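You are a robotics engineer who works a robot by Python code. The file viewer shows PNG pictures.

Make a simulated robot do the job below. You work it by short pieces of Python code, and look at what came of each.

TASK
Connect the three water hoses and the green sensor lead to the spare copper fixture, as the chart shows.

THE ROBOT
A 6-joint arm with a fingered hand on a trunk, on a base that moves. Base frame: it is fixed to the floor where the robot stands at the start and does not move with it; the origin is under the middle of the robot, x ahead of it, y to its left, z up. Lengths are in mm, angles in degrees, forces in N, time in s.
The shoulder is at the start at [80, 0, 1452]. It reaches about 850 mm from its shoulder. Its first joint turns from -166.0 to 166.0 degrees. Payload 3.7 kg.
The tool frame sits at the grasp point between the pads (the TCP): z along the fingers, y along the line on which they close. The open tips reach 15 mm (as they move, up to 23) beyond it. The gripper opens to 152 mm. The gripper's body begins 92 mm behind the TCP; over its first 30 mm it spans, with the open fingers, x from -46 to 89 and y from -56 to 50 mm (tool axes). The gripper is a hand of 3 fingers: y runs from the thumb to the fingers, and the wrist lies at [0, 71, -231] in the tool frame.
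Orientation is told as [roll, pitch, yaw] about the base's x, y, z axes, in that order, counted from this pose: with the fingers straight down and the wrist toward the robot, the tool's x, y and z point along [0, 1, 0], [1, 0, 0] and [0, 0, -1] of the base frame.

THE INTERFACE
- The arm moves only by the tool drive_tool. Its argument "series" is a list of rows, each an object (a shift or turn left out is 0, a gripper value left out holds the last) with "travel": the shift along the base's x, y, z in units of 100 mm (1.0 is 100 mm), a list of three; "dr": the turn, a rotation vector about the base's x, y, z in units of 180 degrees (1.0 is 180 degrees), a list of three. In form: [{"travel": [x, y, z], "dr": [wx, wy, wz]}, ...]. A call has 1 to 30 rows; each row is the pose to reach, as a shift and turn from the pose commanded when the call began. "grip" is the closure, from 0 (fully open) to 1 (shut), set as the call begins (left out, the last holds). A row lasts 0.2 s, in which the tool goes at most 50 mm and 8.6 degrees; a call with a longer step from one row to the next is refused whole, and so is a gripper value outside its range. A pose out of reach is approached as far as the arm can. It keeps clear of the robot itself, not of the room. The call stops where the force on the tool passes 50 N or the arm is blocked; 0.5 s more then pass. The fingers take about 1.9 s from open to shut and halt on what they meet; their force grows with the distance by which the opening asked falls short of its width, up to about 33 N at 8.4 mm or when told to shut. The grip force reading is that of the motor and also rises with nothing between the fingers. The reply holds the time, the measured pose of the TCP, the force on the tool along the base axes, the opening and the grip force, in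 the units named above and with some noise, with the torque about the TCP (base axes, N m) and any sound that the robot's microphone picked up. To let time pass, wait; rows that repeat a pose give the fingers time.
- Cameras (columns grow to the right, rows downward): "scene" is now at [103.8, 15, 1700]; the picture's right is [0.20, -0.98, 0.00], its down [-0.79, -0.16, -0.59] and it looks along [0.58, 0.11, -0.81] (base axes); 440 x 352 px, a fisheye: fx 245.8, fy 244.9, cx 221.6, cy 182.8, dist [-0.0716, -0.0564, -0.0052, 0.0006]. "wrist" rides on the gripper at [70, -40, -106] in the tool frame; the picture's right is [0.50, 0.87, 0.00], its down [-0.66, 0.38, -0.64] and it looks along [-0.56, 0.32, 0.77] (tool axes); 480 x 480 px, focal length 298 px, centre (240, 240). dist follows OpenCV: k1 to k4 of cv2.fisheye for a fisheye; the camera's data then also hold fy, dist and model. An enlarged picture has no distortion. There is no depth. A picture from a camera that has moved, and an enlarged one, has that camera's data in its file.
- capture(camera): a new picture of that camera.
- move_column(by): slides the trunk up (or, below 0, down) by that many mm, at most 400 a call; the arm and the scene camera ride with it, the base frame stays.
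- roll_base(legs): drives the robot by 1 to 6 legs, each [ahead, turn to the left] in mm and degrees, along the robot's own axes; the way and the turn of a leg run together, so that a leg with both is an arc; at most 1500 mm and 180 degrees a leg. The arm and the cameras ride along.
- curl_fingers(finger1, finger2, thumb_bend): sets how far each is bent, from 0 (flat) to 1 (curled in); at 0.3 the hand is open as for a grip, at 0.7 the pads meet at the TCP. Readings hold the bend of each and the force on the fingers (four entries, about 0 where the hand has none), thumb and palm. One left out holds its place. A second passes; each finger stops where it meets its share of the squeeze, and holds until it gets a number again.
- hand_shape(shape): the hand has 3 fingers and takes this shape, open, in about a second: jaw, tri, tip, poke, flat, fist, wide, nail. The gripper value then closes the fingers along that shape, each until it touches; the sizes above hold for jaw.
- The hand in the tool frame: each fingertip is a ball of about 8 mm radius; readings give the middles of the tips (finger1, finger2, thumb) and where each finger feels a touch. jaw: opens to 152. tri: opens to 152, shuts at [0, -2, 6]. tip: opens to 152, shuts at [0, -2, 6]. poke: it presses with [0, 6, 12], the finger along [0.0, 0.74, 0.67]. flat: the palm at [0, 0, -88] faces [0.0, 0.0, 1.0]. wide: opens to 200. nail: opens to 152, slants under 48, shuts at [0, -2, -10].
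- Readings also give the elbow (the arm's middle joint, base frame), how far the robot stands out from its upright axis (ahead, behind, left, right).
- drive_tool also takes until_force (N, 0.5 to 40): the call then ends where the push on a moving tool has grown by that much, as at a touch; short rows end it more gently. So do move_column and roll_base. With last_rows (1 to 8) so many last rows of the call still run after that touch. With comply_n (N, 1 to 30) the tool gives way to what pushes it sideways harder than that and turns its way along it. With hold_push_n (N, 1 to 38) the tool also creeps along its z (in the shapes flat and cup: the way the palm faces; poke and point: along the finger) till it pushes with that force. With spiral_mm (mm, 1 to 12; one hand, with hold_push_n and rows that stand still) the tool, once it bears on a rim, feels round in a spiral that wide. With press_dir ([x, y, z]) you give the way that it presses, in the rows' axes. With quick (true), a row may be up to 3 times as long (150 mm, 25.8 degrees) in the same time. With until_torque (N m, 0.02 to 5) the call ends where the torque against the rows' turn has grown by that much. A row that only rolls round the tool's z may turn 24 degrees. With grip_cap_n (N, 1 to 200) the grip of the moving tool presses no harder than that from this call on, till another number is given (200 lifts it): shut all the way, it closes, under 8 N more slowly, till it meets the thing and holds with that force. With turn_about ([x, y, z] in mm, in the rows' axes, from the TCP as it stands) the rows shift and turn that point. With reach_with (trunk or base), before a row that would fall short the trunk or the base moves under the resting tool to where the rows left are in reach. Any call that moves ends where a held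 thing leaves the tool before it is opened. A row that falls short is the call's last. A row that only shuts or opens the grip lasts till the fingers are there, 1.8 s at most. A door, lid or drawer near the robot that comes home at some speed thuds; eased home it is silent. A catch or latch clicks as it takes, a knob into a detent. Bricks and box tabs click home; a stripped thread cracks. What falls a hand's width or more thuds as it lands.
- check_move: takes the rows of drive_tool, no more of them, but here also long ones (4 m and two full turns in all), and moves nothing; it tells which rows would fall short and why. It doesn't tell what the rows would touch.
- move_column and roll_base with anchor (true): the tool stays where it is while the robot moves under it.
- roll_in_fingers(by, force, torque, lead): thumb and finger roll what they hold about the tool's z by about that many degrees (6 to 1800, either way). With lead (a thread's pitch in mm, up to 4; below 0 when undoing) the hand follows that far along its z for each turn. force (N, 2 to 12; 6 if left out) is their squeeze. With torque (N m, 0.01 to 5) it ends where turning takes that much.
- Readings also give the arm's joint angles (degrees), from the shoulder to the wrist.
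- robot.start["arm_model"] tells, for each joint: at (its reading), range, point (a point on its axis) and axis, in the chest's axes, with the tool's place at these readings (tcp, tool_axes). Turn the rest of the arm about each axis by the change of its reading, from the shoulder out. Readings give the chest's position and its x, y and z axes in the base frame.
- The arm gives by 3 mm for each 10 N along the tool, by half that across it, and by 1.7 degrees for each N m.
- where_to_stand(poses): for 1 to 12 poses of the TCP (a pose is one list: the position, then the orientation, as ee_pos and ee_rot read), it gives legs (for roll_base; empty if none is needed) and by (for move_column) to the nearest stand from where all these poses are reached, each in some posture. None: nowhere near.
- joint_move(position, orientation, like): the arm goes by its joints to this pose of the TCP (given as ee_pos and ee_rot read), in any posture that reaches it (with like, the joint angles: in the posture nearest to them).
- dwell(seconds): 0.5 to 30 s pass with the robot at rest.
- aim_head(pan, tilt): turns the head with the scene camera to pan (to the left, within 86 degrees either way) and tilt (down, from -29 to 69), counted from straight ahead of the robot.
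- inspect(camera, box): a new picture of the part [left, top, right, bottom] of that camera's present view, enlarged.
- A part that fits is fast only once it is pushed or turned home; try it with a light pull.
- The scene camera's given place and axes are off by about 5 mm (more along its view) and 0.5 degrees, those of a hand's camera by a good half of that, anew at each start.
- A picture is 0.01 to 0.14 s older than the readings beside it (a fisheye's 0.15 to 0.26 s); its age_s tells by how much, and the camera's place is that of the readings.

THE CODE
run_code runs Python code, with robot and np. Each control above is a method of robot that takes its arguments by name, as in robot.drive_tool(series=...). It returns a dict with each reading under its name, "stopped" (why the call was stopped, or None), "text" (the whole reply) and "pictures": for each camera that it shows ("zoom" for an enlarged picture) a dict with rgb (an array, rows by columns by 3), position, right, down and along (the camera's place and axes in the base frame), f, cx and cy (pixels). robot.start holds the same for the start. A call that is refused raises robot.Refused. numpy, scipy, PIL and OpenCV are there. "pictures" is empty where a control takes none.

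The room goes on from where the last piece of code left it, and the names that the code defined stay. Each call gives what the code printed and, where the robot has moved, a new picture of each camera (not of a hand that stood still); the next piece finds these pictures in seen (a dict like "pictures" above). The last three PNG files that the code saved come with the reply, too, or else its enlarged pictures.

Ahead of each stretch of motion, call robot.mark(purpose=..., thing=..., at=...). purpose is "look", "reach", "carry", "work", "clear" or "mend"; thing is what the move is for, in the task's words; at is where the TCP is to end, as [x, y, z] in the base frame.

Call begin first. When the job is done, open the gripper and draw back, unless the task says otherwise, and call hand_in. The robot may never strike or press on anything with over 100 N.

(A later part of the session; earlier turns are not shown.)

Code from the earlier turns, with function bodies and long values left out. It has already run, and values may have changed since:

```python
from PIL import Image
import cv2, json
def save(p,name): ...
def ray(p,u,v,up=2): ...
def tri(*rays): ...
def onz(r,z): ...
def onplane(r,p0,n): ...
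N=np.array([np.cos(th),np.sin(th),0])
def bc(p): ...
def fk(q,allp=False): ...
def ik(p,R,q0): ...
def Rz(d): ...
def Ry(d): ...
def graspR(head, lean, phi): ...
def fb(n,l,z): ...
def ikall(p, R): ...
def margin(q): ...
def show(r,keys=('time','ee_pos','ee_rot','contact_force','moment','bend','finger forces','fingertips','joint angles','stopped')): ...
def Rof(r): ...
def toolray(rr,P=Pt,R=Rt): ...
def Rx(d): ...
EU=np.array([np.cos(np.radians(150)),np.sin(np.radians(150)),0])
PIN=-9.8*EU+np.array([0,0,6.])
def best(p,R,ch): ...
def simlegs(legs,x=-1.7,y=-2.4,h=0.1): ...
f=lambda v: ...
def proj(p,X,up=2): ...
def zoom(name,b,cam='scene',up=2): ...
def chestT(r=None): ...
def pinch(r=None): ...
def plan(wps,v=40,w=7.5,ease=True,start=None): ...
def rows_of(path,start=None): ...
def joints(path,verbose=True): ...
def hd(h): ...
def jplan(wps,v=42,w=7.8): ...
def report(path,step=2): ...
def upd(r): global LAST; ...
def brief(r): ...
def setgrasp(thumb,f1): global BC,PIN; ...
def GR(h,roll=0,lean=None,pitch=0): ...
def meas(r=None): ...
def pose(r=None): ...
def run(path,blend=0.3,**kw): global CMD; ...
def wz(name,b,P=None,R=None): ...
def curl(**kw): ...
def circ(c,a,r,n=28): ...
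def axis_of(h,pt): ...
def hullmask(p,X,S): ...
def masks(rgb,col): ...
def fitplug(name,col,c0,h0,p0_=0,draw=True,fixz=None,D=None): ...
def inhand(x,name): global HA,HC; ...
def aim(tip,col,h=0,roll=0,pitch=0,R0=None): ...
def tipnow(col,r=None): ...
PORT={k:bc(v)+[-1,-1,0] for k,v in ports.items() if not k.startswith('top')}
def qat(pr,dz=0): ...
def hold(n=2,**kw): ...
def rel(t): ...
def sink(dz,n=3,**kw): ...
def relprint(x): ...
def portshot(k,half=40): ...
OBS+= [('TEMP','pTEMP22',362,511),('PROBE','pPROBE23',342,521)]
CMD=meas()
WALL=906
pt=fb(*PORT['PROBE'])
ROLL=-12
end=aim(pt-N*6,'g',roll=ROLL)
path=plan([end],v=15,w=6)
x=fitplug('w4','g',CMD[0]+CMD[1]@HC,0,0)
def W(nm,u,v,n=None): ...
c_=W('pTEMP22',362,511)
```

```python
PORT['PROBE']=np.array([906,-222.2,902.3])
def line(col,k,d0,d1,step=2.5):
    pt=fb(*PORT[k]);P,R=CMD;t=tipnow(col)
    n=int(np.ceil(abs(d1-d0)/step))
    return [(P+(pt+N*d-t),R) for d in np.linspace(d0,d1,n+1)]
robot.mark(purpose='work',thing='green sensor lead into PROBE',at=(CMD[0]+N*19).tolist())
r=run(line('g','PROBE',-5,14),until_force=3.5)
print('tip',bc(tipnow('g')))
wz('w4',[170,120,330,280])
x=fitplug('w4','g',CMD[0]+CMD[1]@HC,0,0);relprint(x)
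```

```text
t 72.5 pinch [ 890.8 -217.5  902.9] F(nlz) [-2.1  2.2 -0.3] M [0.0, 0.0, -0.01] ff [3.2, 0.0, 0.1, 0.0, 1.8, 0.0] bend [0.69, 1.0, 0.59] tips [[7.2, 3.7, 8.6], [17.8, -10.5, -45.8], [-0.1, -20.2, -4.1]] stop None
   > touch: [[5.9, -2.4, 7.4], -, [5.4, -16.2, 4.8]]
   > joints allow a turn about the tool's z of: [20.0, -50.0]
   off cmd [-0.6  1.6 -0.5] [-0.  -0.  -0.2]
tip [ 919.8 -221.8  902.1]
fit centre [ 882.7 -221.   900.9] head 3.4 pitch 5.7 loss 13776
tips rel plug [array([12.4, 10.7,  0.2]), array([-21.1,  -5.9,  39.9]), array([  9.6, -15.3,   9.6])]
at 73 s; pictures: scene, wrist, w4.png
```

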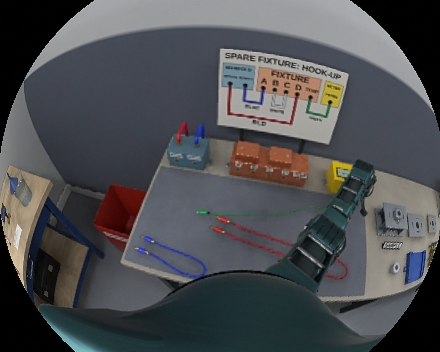

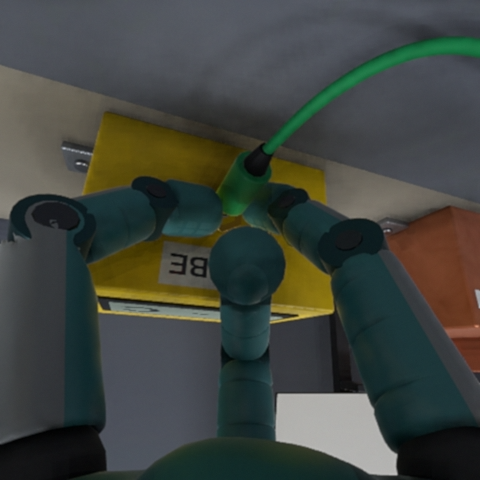

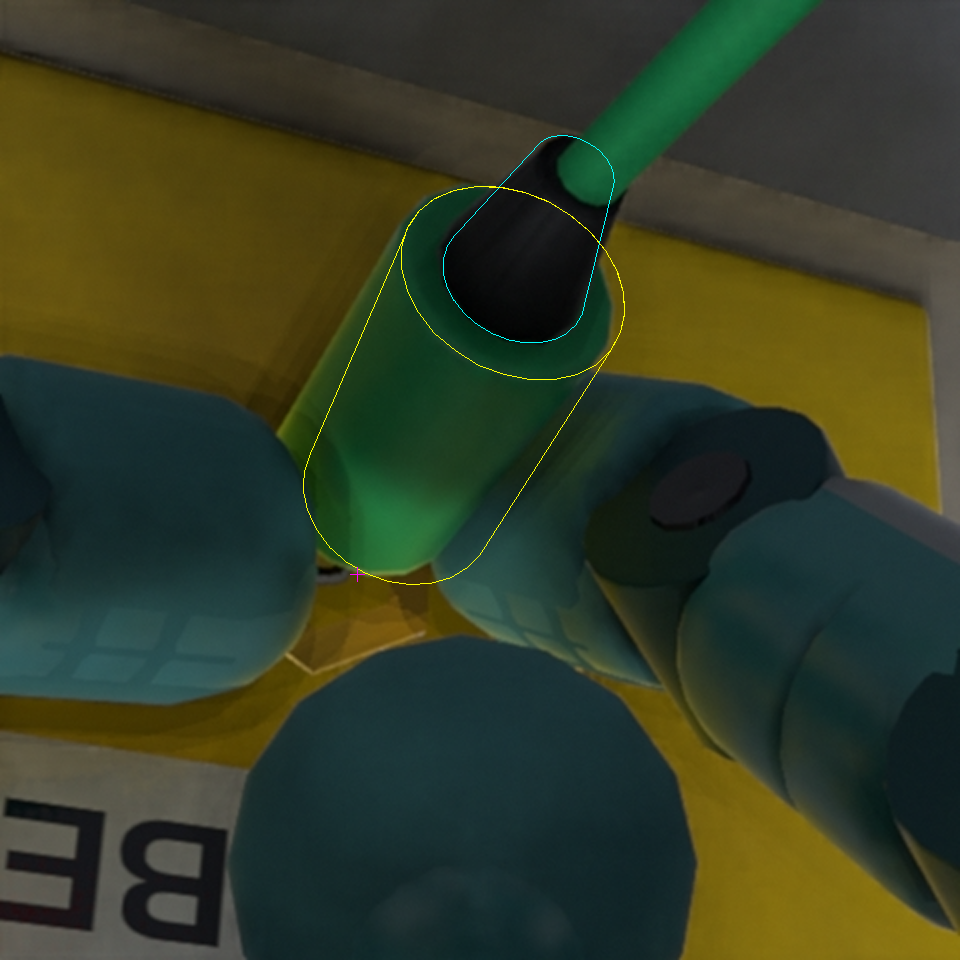

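```python
def masks(rgb,col):
    hsv=cv2.cvtColor(rgb,cv2.COLOR_RGB2HSV).astype(int);H,S,V=hsv[...,0],hsv[...,1],hsv[...,2]
    fing=(H>=83)&(H<=100)&(S>70)
    gold=(H>=12)&(H<=35)&(S>90)&(V>35)
    if col=='g': body=(H>=33)&(H<83)&(S>80)&(V>22);tail=(V<60)&(S<85)&~body;tail|=(V<22)
    elif col=='r': body=((H<6)|(H>165))&(S>120);tail=gold
    elif col=='b': body=(H>108)&(H<130)&(S>115);tail=gold
    else: body=(S<45)&(V>120);tail=gold
    return body,tail,fing&~body&~tail
x=fitplug('w4','g',x[:3],2,4);relprint(x)
print('tip',bc(x[:3]+axis_of(x[3],x[4])*25),'port',W('w4',312,674)-[0,0,10.5],W('w4',247,770))
p=wz('w6',[200,190,250,240]);im=np.array(Image.open('w6.png')).astype(float);Image.fromarray(np.clip((im/255)**0.6*255,0,255).astype(np.uint8)).save('w6.png')
zoom('s1',[320,165,360,205]);
```

```text
fit centre [ 882.6 -222.8  901. ] head -2.7 pitch 5.3 loss 6222
tips rel plug [array([11.2, 13.7,  0.1]), array([-20.7,  -6.8,  39.8]), array([ 11.1, -12.6,   9.6])]
tip [ 907.5 -223.9  903.3] port [ 906.  -223.2  902.8] [ 906.  -227.7  921.9]
at 73 s; pictures: w4.png, w6.png, s1.png
```

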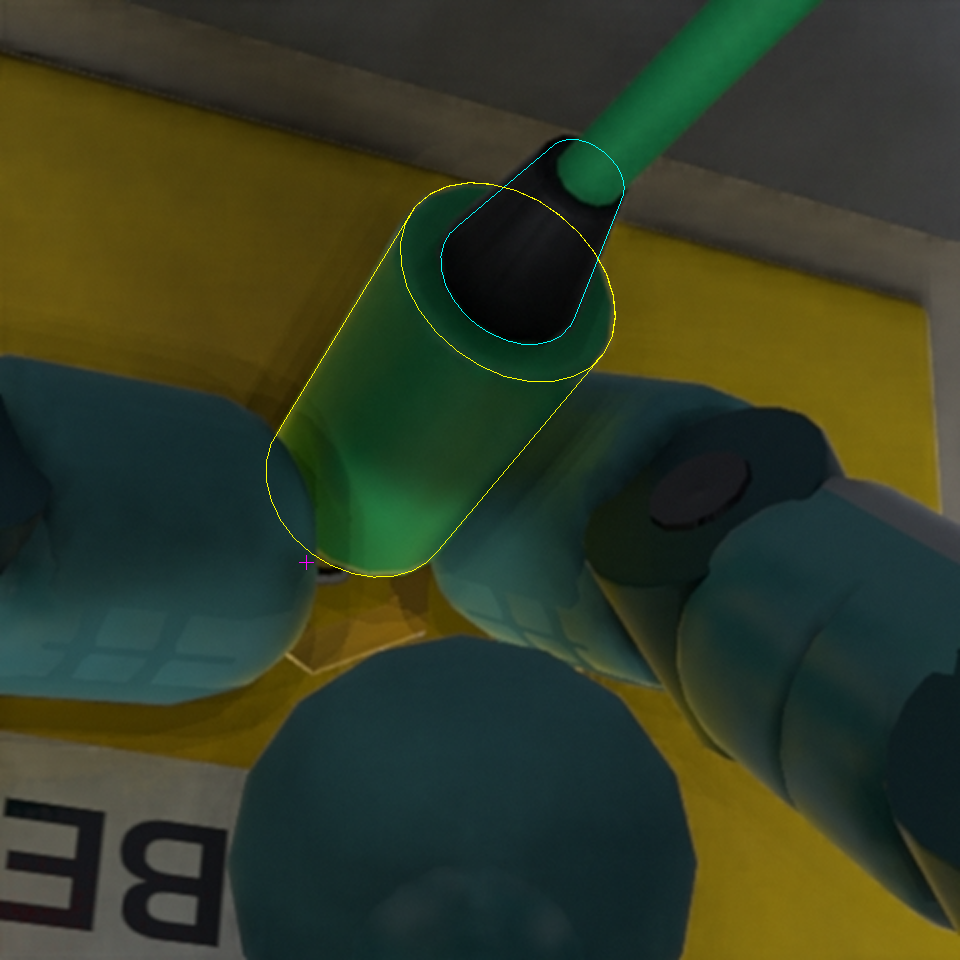

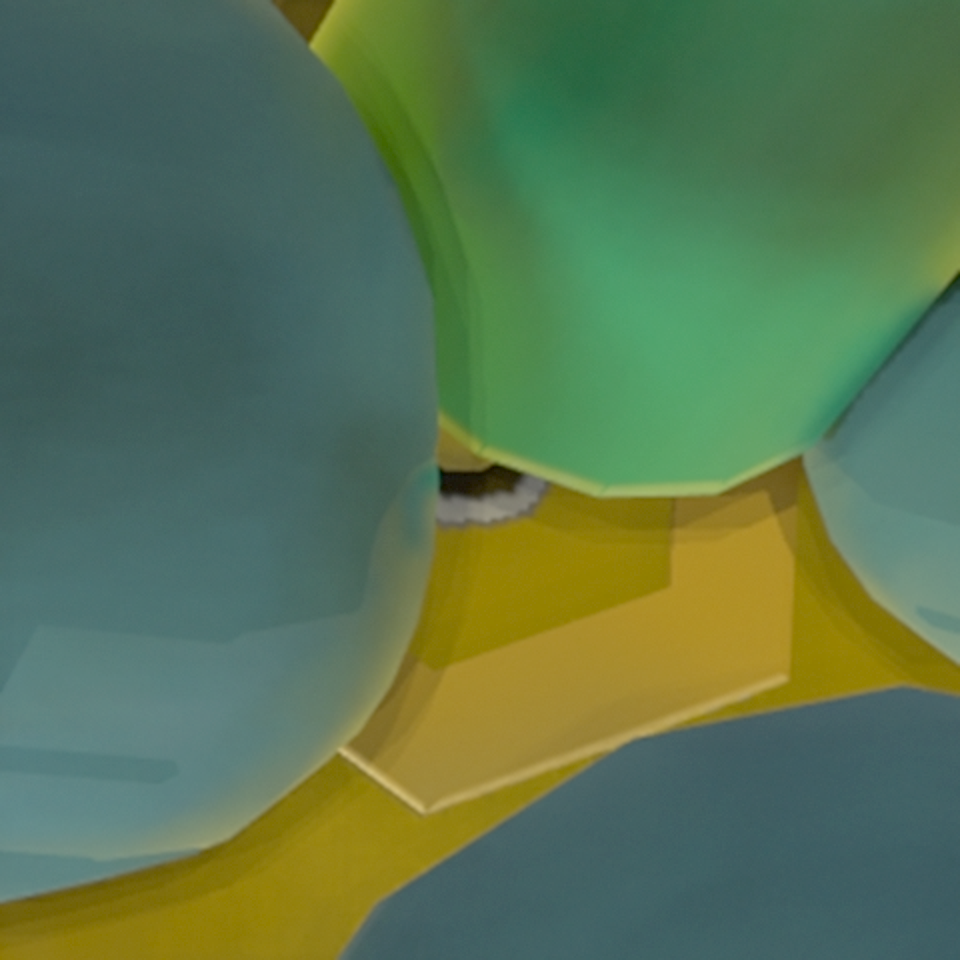

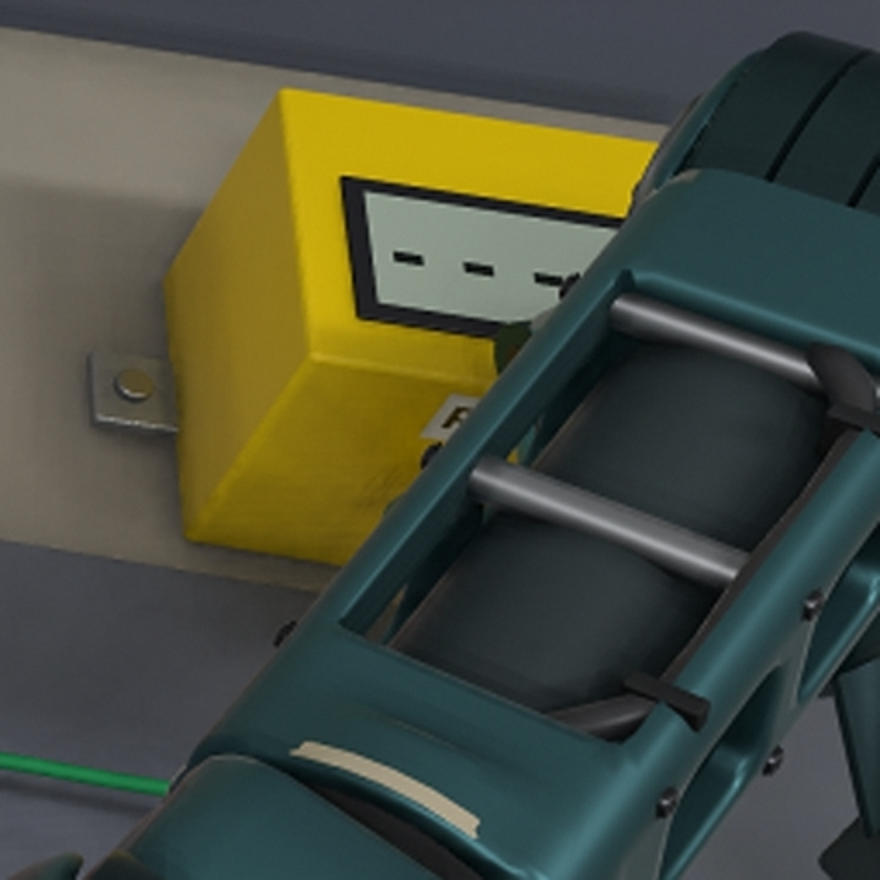

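```python
P,R=CMD
r=run([(P-N*d,R) for d in (1.5,3,4.5,6,6,6)])
wz('w4',[170,110,330,270])
x=fitplug('w4','g',x[:3]-N*3,x[3],x[4]);relprint(x);print('tip',bc(x[:3]+axis_of(x[3],x[4])*25))
```

```text
t 74.3 pinch [ 884.2 -218.5  903.5] F(nlz) [-0.9  0.7  1.3] M [0.03, 0.04, 0.04] ff [1.6, 0.0, 0.0, 0.0, 0.0, 0.0] bend [0.7, 1.0, 0.61] tips [[3.5, 3.1, 7.6], [17.8, -10.5, -45.8], [-0.5, -17.4, -3.3]] stop None
   > touch: [[2.8, -4.2, 10.7], -, -]
   > joints allow a turn about the tool's z of: [30.0, -50.0]
   off cmd [-1.   0.1  0.2] [-0.1 -0.  -0.2]
fit centre [ 883.4 -223.9  893.7] head 1.8 pitch 22.4 loss 3279
tips rel plug [array([11.1, 11.8,  9.9]), array([-11.6,  -3.2,  47.2]), array([ 9.5, -8.6, 17. ])]
tip [ 906.5 -223.2  903.2]
at 74 s; pictures: scene, wrist, w4.png
```

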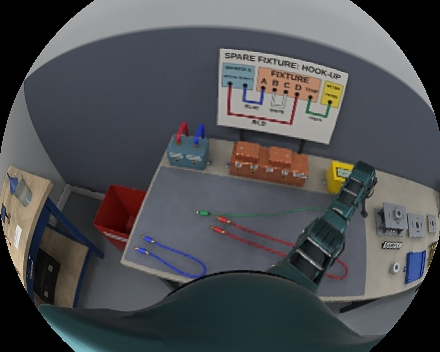

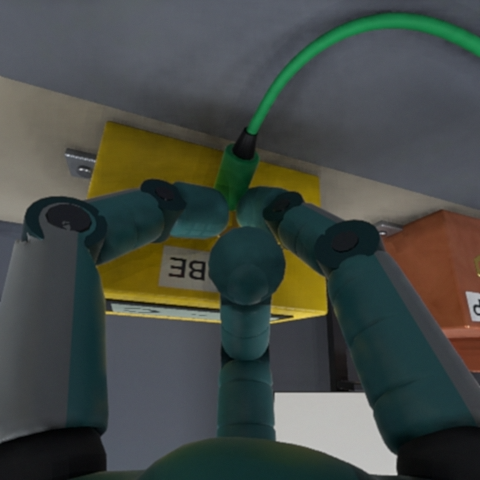

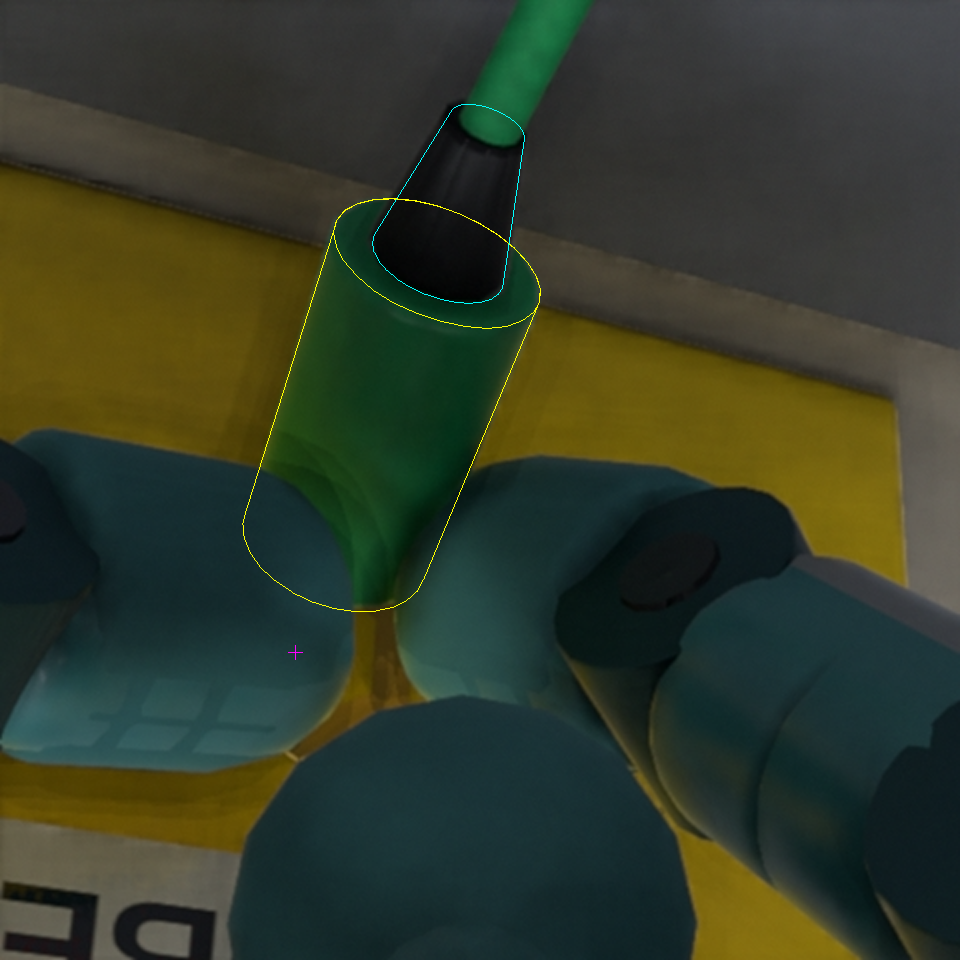

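```python
robot.mark(purpose='mend',thing='green sensor lead',at=(CMD[0]-N*15).tolist())
r=curl(finger1=0.6,thumb_bend=0.57)
wz('w4',[160,100,340,280]);
```

```text
t 75.2 pinch [ 886.1 -219.2  902.2] F(nlz) [-0.3  0.3  0.1] M [-0.07, -0.02, -0.02] ff [0.0, 0.1, 0.0, 0.0, 0.0, 0.0] bend [0.6, 1.0, 0.58] tips [[22.4, 12.9, 6.4], [17.8, -10.5, -45.8], [-0.3, -26.5, 0.8]] stop None
at 75 s; pictures: scene, wrist, w4.png
```

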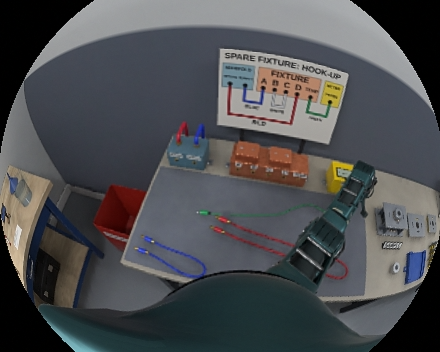

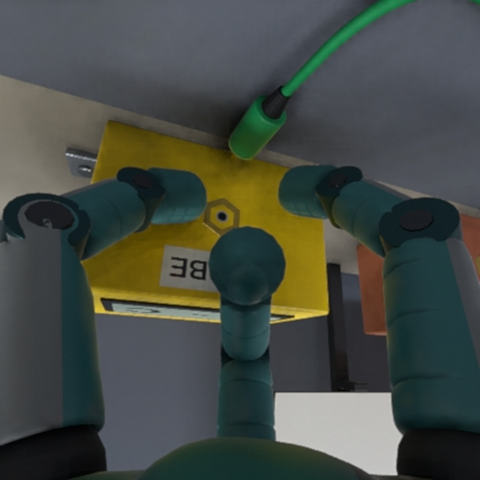

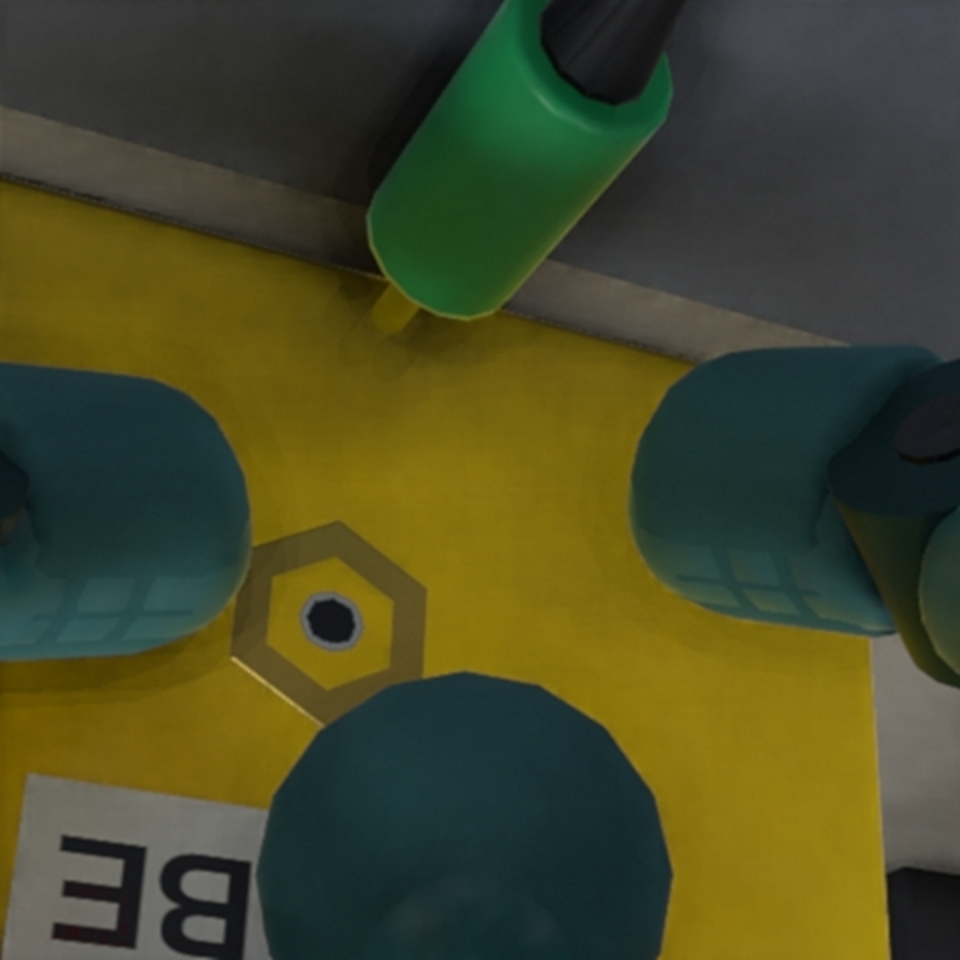

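```python
CMD=meas()
wz('w4',[160,100,340,280]);OBS.append(('PROBE','w4',331,621));print(W('w4',331,621))
wz('w3',[200,70,320,190])
x=fitplug('w3','g',onz(ray('w3',460,440),871),-5)
print(bc(x[:3]+axis_of(x[3],x[4])*25))
LEAN=36
setgrasp([-0.4,-18.8,0.9],[15.1,8.8,7.0])
hg=x[3];tg=x[:3]-hd(hg)*4.5+hd(hg-90)*0.5;tg[2]=873
R=GR(hg);print('knuckle',bc(tg+R@(37.3*EU+[0,0,-42.7]-PIN)),qat((tg,R)))
```

```text
[ 906.  -222.4  901.4]
fit centre [ 875.7 -218.1  870.8] head -6.3 pitch 0.4 loss 6590
[ 900.5 -220.8  871. ]
knuckle [ 880.7 -226.8  937.3] [ 37.  45.   0.  48. -14. -68. -82.]
at 75 s; pictures: w4.png, w3.png
```

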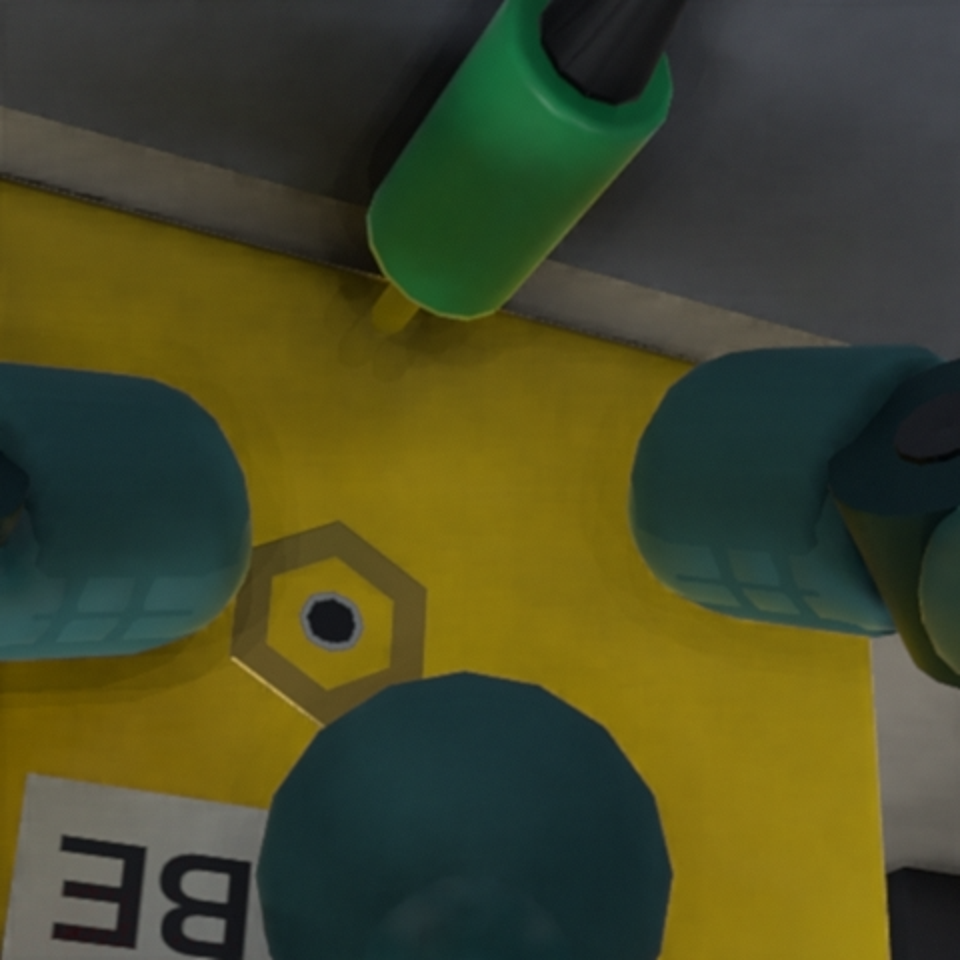

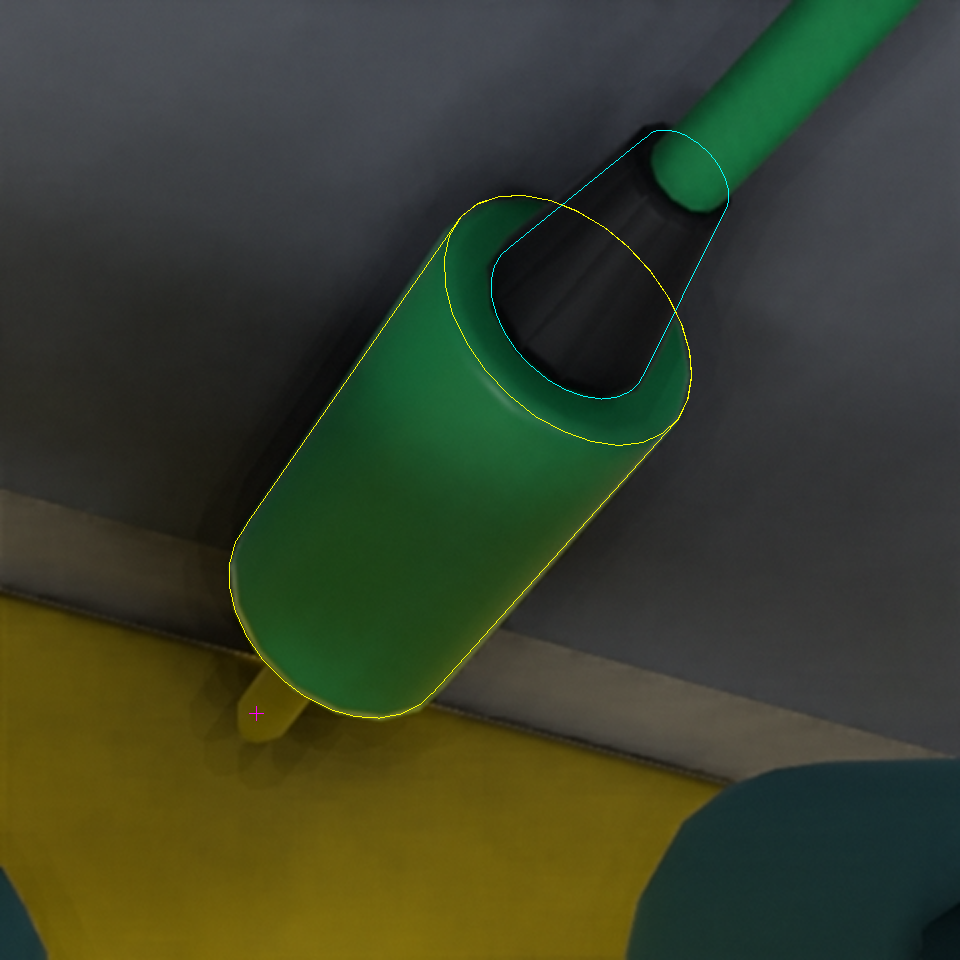

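```python
r=run(plan([(tg+[0,0,14],GR(hg))],v=12,w=6))
r=curl(finger1=0.615,thumb_bend=0.6)
wz('w3',[170,110,330,270])
x=fitplug('w3','g',x[:3],x[3])
hg=x[3];tg=x[:3]-hd(hg)*4.5+hd(hg-90)*0.5;tg[2]=873
r=run(plan([(tg+[0,0,5],GR(hg)),(tg+[0,0,-3],GR(hg))],v=3.5,w=4,ease=False),until_force=2)
r=curl(finger1=0.71)
r=run(plan([(pinch()+[0,0,12]-N*10,CMD[1])],v=8))
wz('w4',[170,120,330,280])
x=fitplug('w4','g',pinch()+N*4,-15,0);relprint(x)
```

```text
t 76.7 pinch [ 869.7 -218.4  887.4] F(nlz) [-1.   0.8 -0.2] M [0.0, -0.01, 0.02] ff [0.0, 0.1, 0.0, 0.0, 0.0, 0.0] bend [0.6, 1.0, 0.58] tips [[23.8, 14.5, 6.6], [17.8, -10.5, -45.8], [0.1, -27.8, 0.7]] stop None
   > joints allow a turn about the tool's z of: [30.0, -70.0]
   off cmd [-1.5 -0.4  0.5] [-0.  -0.3  0.1]
t 77.6 pinch [ 869.6 -218.6  887.4] F(nlz) [-0.2  0.  -0. ] M [0.02, 0.02, 0.02] ff [0.0, 0.1, 0.1, 0.0, 0.0, 0.0] bend [0.61, 1.0, 0.61] tips [[21.6, 12.7, 7.5], [17.8, -10.5, -45.8], [0.4, -20.3, 0.5]] stop None
fit centre [ 875.7 -218.1  870.8] head -6.3 pitch 0.6 loss 4023
t 79.4 pinch [ 869.8 -218.5  874.1] F(nlz) [-0.1  0.4  0.4] M [0.01, 0.01, -0.02] ff [0.1, 0.0, 0.1, 0.0, 0.0, 0.0] bend [0.61, 1.0, 0.61] tips [[22.1, 13.3, 6.1], [17.8, -10.5, -45.8], [0.4, -20.3, 0.5]] stop stopped in row 5: the force on the tool changed by as much as was asked; the commanded pose now lies on the row's line, as far along as the tool got
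   > joints allow a turn about the tool's z of: [30.0, -70.0]
   > stopped in row 5: the force on the tool changed by as much as was asked; the commanded pose now lies on the row's line, as far along as the tool got
   off cmd [-1.5 -0.3  4.2] [-0.  -0.3  0.1]
t 80.6 pinch [ 869.8 -218.4  873.8] F(nlz) [0.  0.1 0.2] M [0.01, -0.01, 0.0] ff [3.5, 0.0, 0.0, 0.0, 3.8, 0.0] bend [0.72, 1.0, 0.58] tips [[4.3, 2.7, 4.1], [17.8, -10.5, -45.8], [-0.4, -24.2, 0.4]] stop None
   > touch: [[4.4, -3.7, 4.7], -, [0.5, -18.1, 1.9]]
t 81.9 pinch [ 859.8 -217.3  885.1] F(nlz) [ 0.3 -0.8  0.2] M [0.01, -0.01, 0.02] ff [5.7, 0.1, 0.0, 0.1, 6.0, 0.0] bend [0.7, 1.0, 0.61] tips [[8.0, 4.1, 6.4], [17.8, -10.5, -45.8], [0.6, -18.8, -1.2]] stop None
   > touch: [[6.9, -2.1, 5.6], -, [2.3, -14.0, 3.8]]
   > joints allow a turn about the tool's z of: [40.0, -70.0]
   off cmd [ 0.   1.1 -1. ] [-0.  -0.1 -0. ]
fit centre [ 863.3 -223.2  885.7] head -17.7 pitch -0.4 loss 5350
tips rel plug [array([-3. , 12.9,  1.8]), array([-40.9, -12.7,  32.7]), array([ -3.6, -12.3,   1.4])]
at 82 s; pictures: scene, wrist, w3.png, w4.png
```

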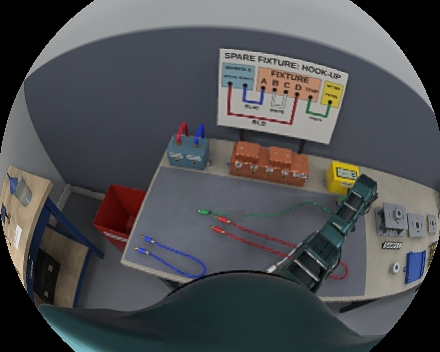

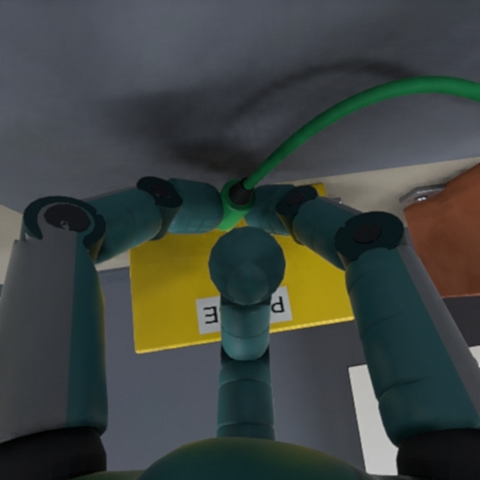

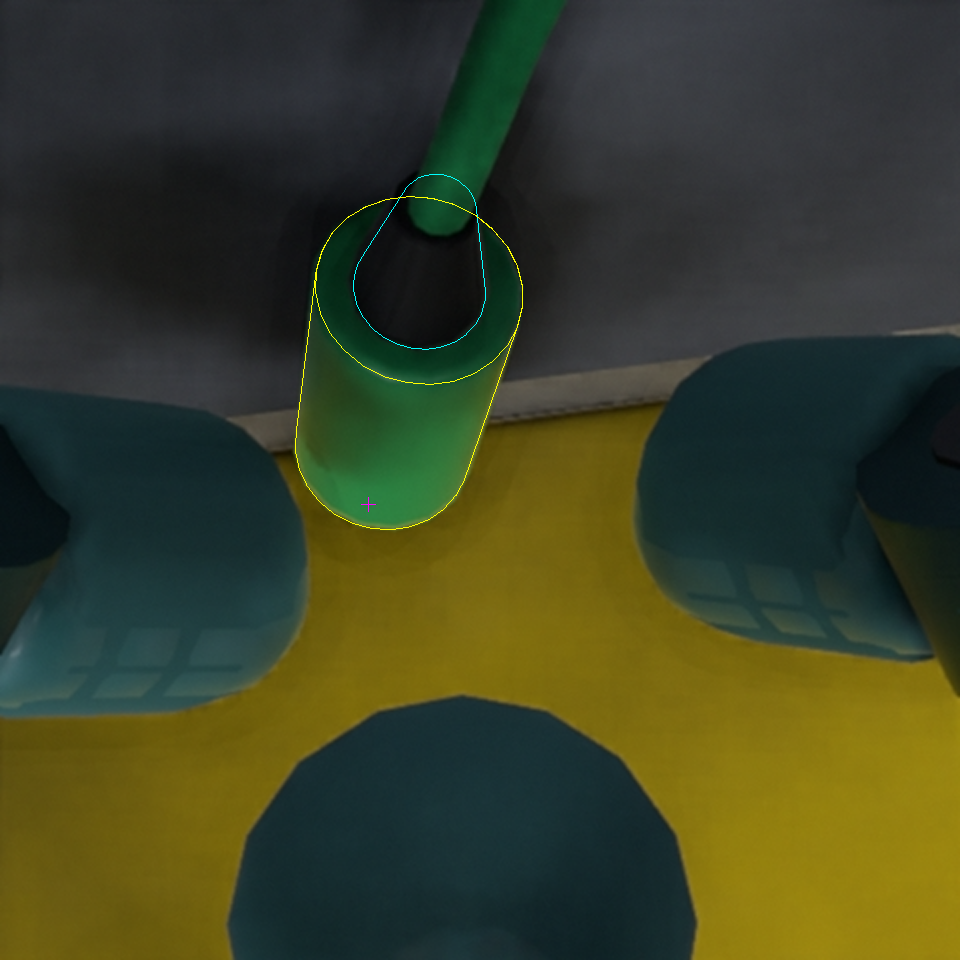

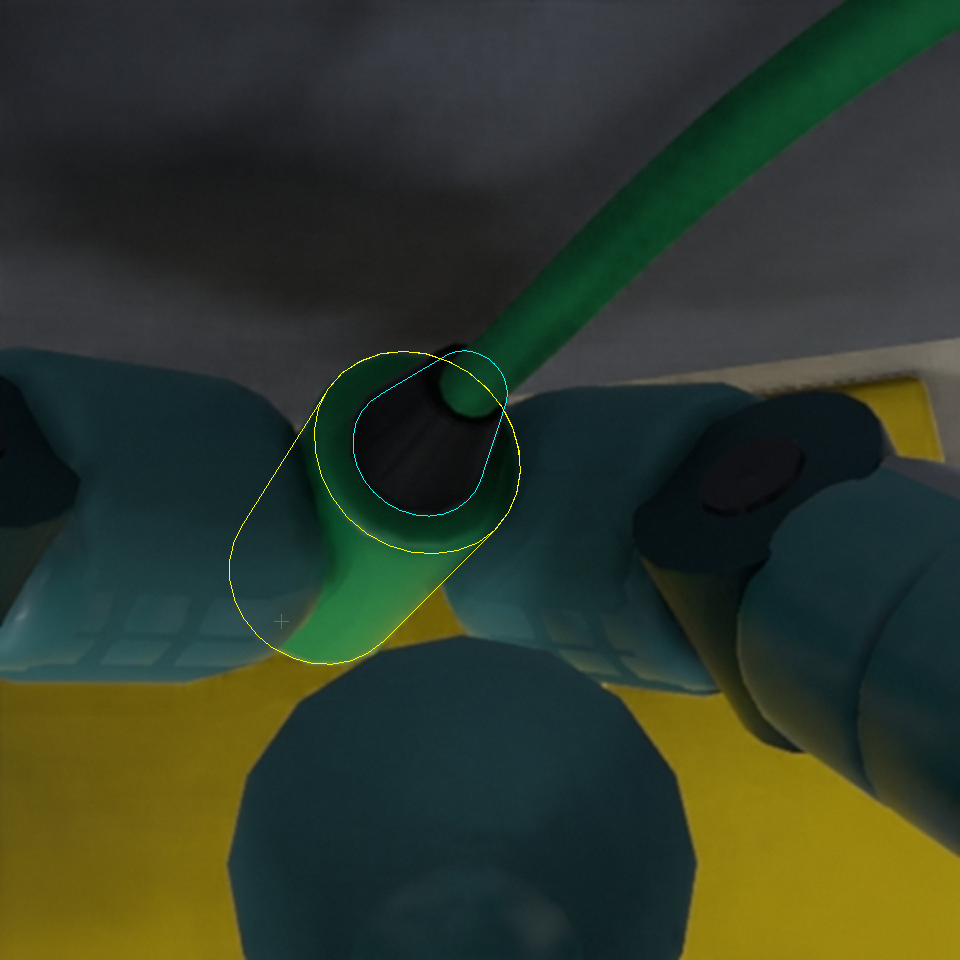

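```python
r=curl(finger1=0.71,thumb_bend=0.66)
wz('w4',[170,120,330,280])
x=fitplug('w4','g',x[:3],x[3],x[4]);relprint(x)
```

```text
t 82.8 pinch [ 860.1 -217.4  885.2] F(nlz) [-0.1 -0.3 -0.2] M [0.0, -0.01, 0.01] ff [11.5, 0.0, 0.0, 0.0, 13.2, 0.0] bend [0.66, 1.0, 0.67] tips [[10.4, 7.7, 8.9], [17.8, -10.5, -45.8], [0.4, -13.4, 4.2]] stop None
   > touch: [[10.5, 1.9, 10.1], -, [3.7, -10.7, 7.8]]
fit centre [ 867.7 -217.4  881.6] head -0.7 pitch 0.5 loss 3475
tips rel plug [array([-2.3, 12. ,  4.4]), array([-46.7,  -6.1,  36.8]), array([ -6. , -11.5,   3.6])]
at 83 s; pictures: scene, wrist, w4.png
```

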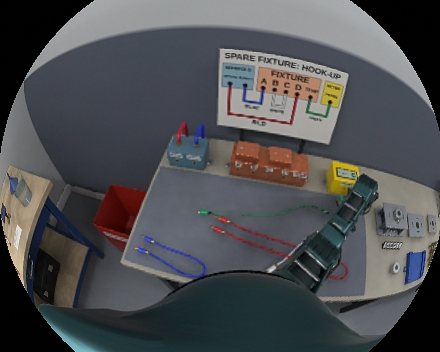

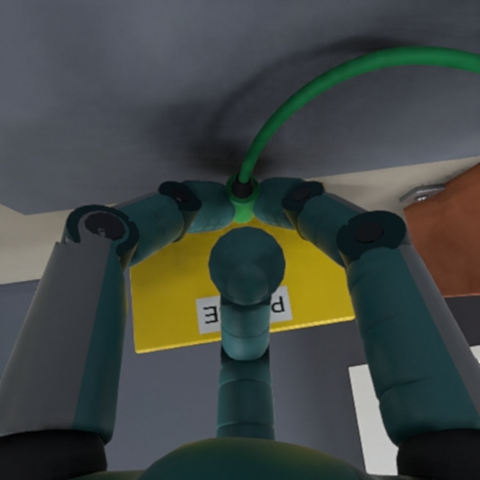

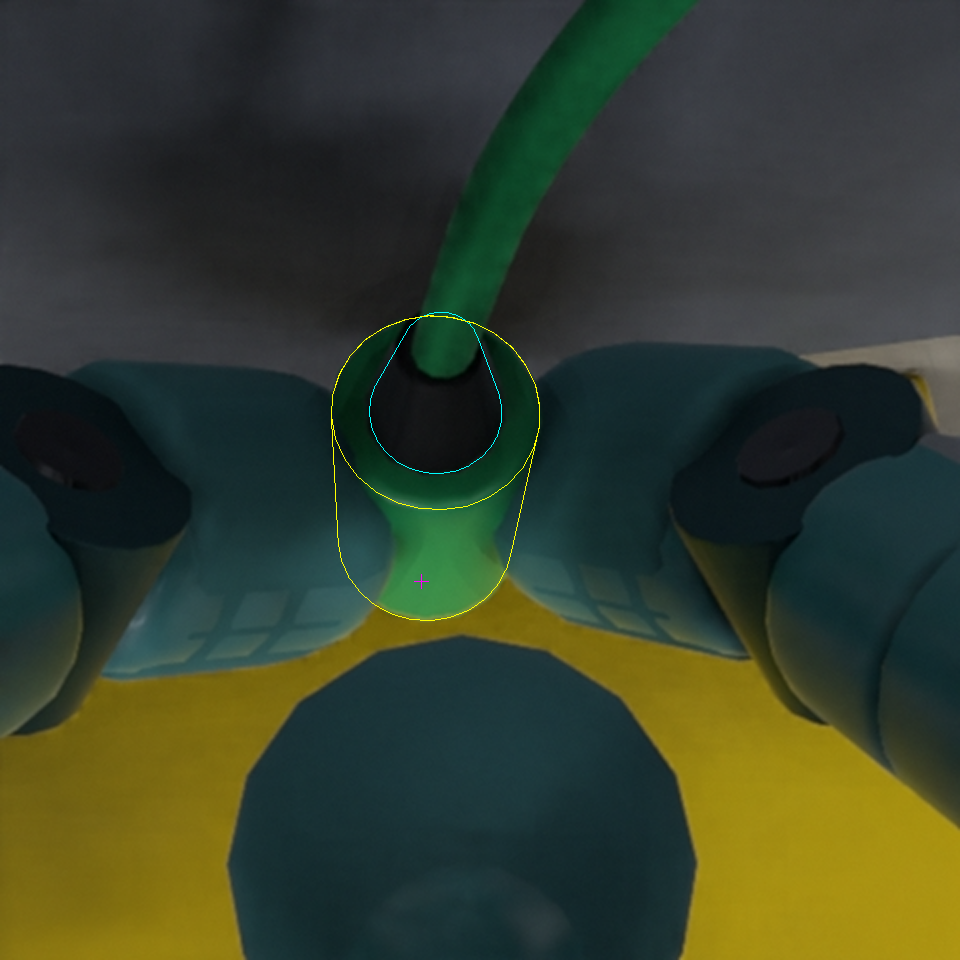

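```python
inhand(x,'w4')
PORT['PROBE']=np.array([906,-222.4,902.0])
pt=fb(*PORT['PROBE'])
for roll in (0,-6,-12): print(roll,qat(aim(pt+N*13,'g',roll=roll)))
robot.mark(purpose='carry',thing='green sensor lead to PROBE',at=(fb(875,-222,905)).tolist())
end=aim(pt-N*5,'g',roll=-6)
path=plan([end],v=15,w=6);joints(path)
r=run(path)
wz('w4',[170,120,330,280])
x=fitplug('w4','g',CMD[0]+CMD[1]@HC,0,0);relprint(x);print('tip',bc(x[:3]+axis_of(x[3],x[4])*25))
wz('w5',[105,110,345,350]);
```

```text
in hand: off [ 7.8  1.5 -4.3] yaw 5.5 pitch 0.3
0 [ 36.  50.   0.  46. -14. -71. -83.]
-6 [ 34.  46.   0.  53. -20. -71. -82.]
-12 [ 32.  43.   0.  58. -26. -70. -80.]
rows 4 min margin 40.7 max step [1. 0. 0. 2. 2. 0. 0.] end [ 35.  42.   0.  60. -19. -74. -84.]
t 84.0 pinch [ 868.9 -221.7  905.8] F(nlz) [ 0.2 -0.3 -0.6] M [0.02, 0.0, -0.03] ff [12.0, 0.1, 0.0, 0.0, 11.5, 0.0] bend [0.69, 1.0, 0.67] tips [[9.0, 5.3, 7.3], [17.8, -10.5, -45.8], [0.8, -14.3, 5.3]] stop None
   > touch: [[9.8, 0.0, 14.2], -, [5.9, -12.6, 12.6]]
   > joints allow a turn about the tool's z of: [50.0, -70.0]
   off cmd [ 0.9  1.  -0.6] [-0.   0.3 -0. ]
fit centre [ 875.8 -223.3  899.1] head -3.5 pitch 2.1 loss 2913
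tips rel plug [array([-3.1, 10.5,  7. ]), array([-44.5,  -3.9,  40.4]), array([ -4.7, -10.7,   6.1])]
tip [ 900.8 -224.8  900. ]
at 84 s; pictures: scene, wrist, w4.png, w5.png
```

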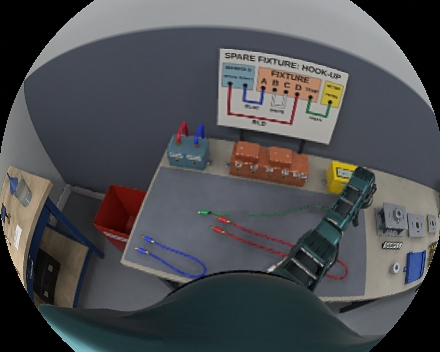

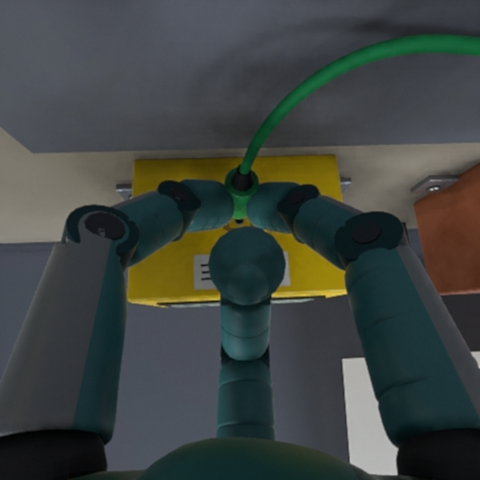

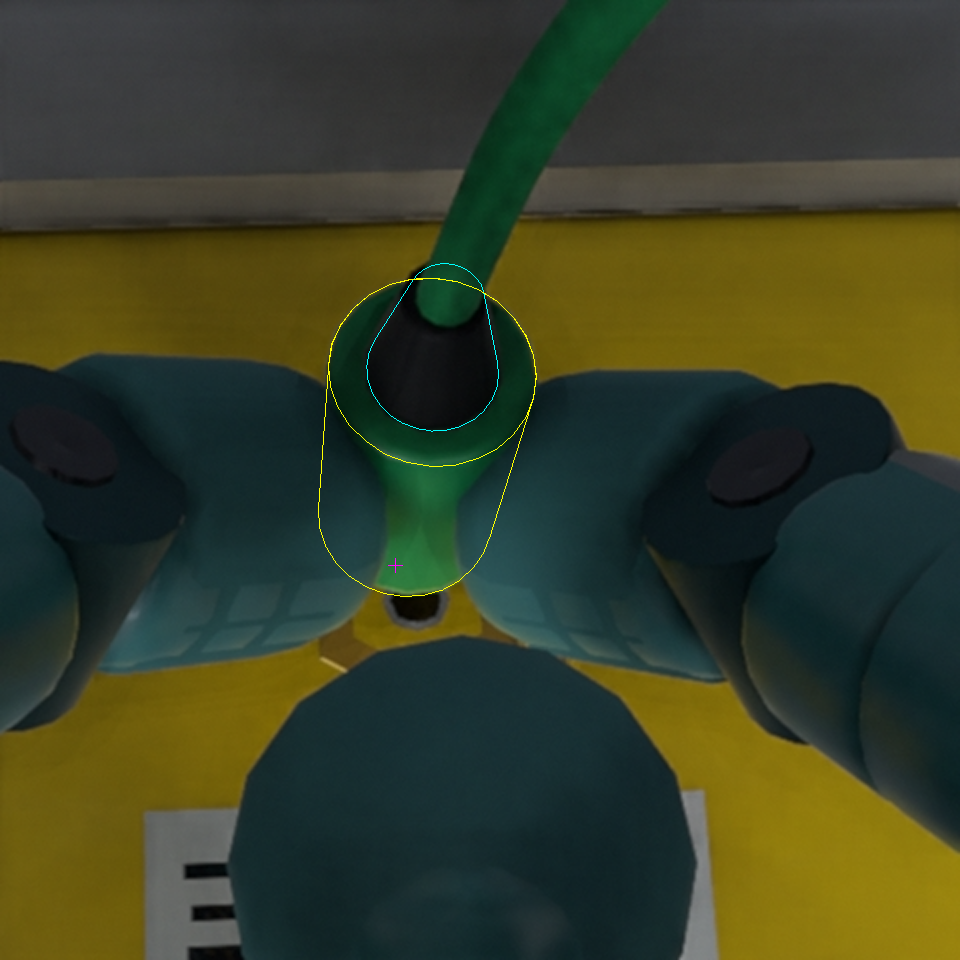

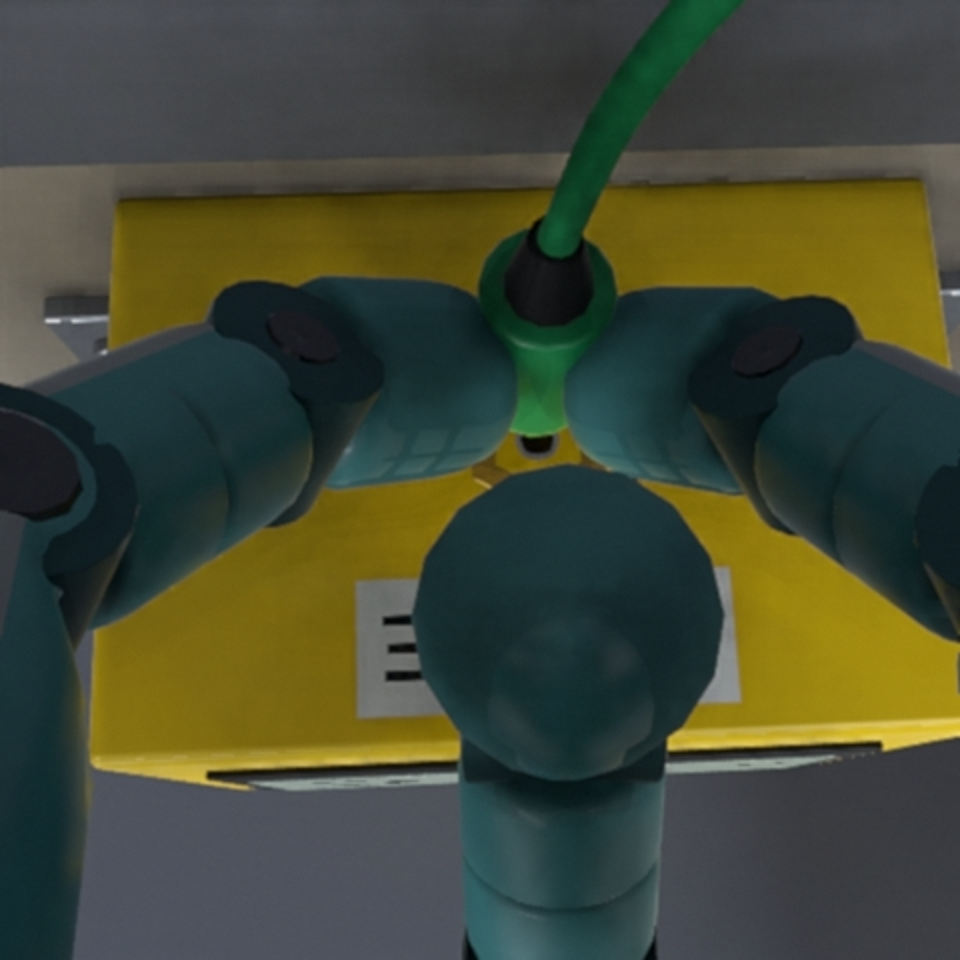

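```python
pp=W('w4',416,600);print(pp,W('w4',146,811),W('w4',704,791))
PORT['PROBE']=pp
inhand(x,'w4')
pt=fb(*pp)
robot.mark(purpose='work',thing='green sensor lead into PROBE',at=(CMD[0]+N*17).tolist())
p,R=aim(pt-N*3+[0,0,0.3],'g',R0=CMD[1])
P=p-R@PIN
path=[(P+N*d,R) for d in (0,0.5,2,3.5,5,6.5,8)]
r=run(path,until_force=8)
wz('w4',[170,120,330,280])
x=fitplug('w4','g',CMD[0]+CMD[1]@HC,0,0);relprint(x);print('tip',bc(x[:3]+axis_of(x[3],x[4])*25),W('w4',416,600))
```

```text
[ 906.  -222.9  901.7] [ 906.  -248.2  920.9] [ 906.  -197.2  921. ]
in hand: off [ 7.5  0.6 -7.1] yaw 1.8 pitch 2.1
t 85.9 pinch [ 877.6 -221.8  909.5] F(nlz) [-2.7 -0.2  0.7] M [0.0, 0.07, 0.02] ff [11.0, 0.0, 0.0, 0.0, 9.9, 0.0] bend [0.69, 1.0, 0.67] tips [[9.0, 5.3, 7.3], [17.8, -10.5, -45.8], [0.8, -14.3, 5.3]] stop None
   > touch: [[8.8, 0.6, 15.8], -, [3.8, -12.6, 12.7]]
   > joints allow a turn about the tool's z of: [30.0, -70.0]
   off cmd [-1.1  0.6  0.1] [-0.2  0.6  0. ]
fit centre [ 885.3 -222.3  900.8] head -1.9 pitch 1.3 loss 2991
tips rel plug [array([-2.9, 10.1,  8.3]), array([-42.9,  -5.7,  43.4]), array([ -3.8, -11.2,   7.5])]
tip [ 910.3 -223.1  901.4] [ 906.  -220.7  906.2]
at 86 s; pictures: scene, wrist, w4.png
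```

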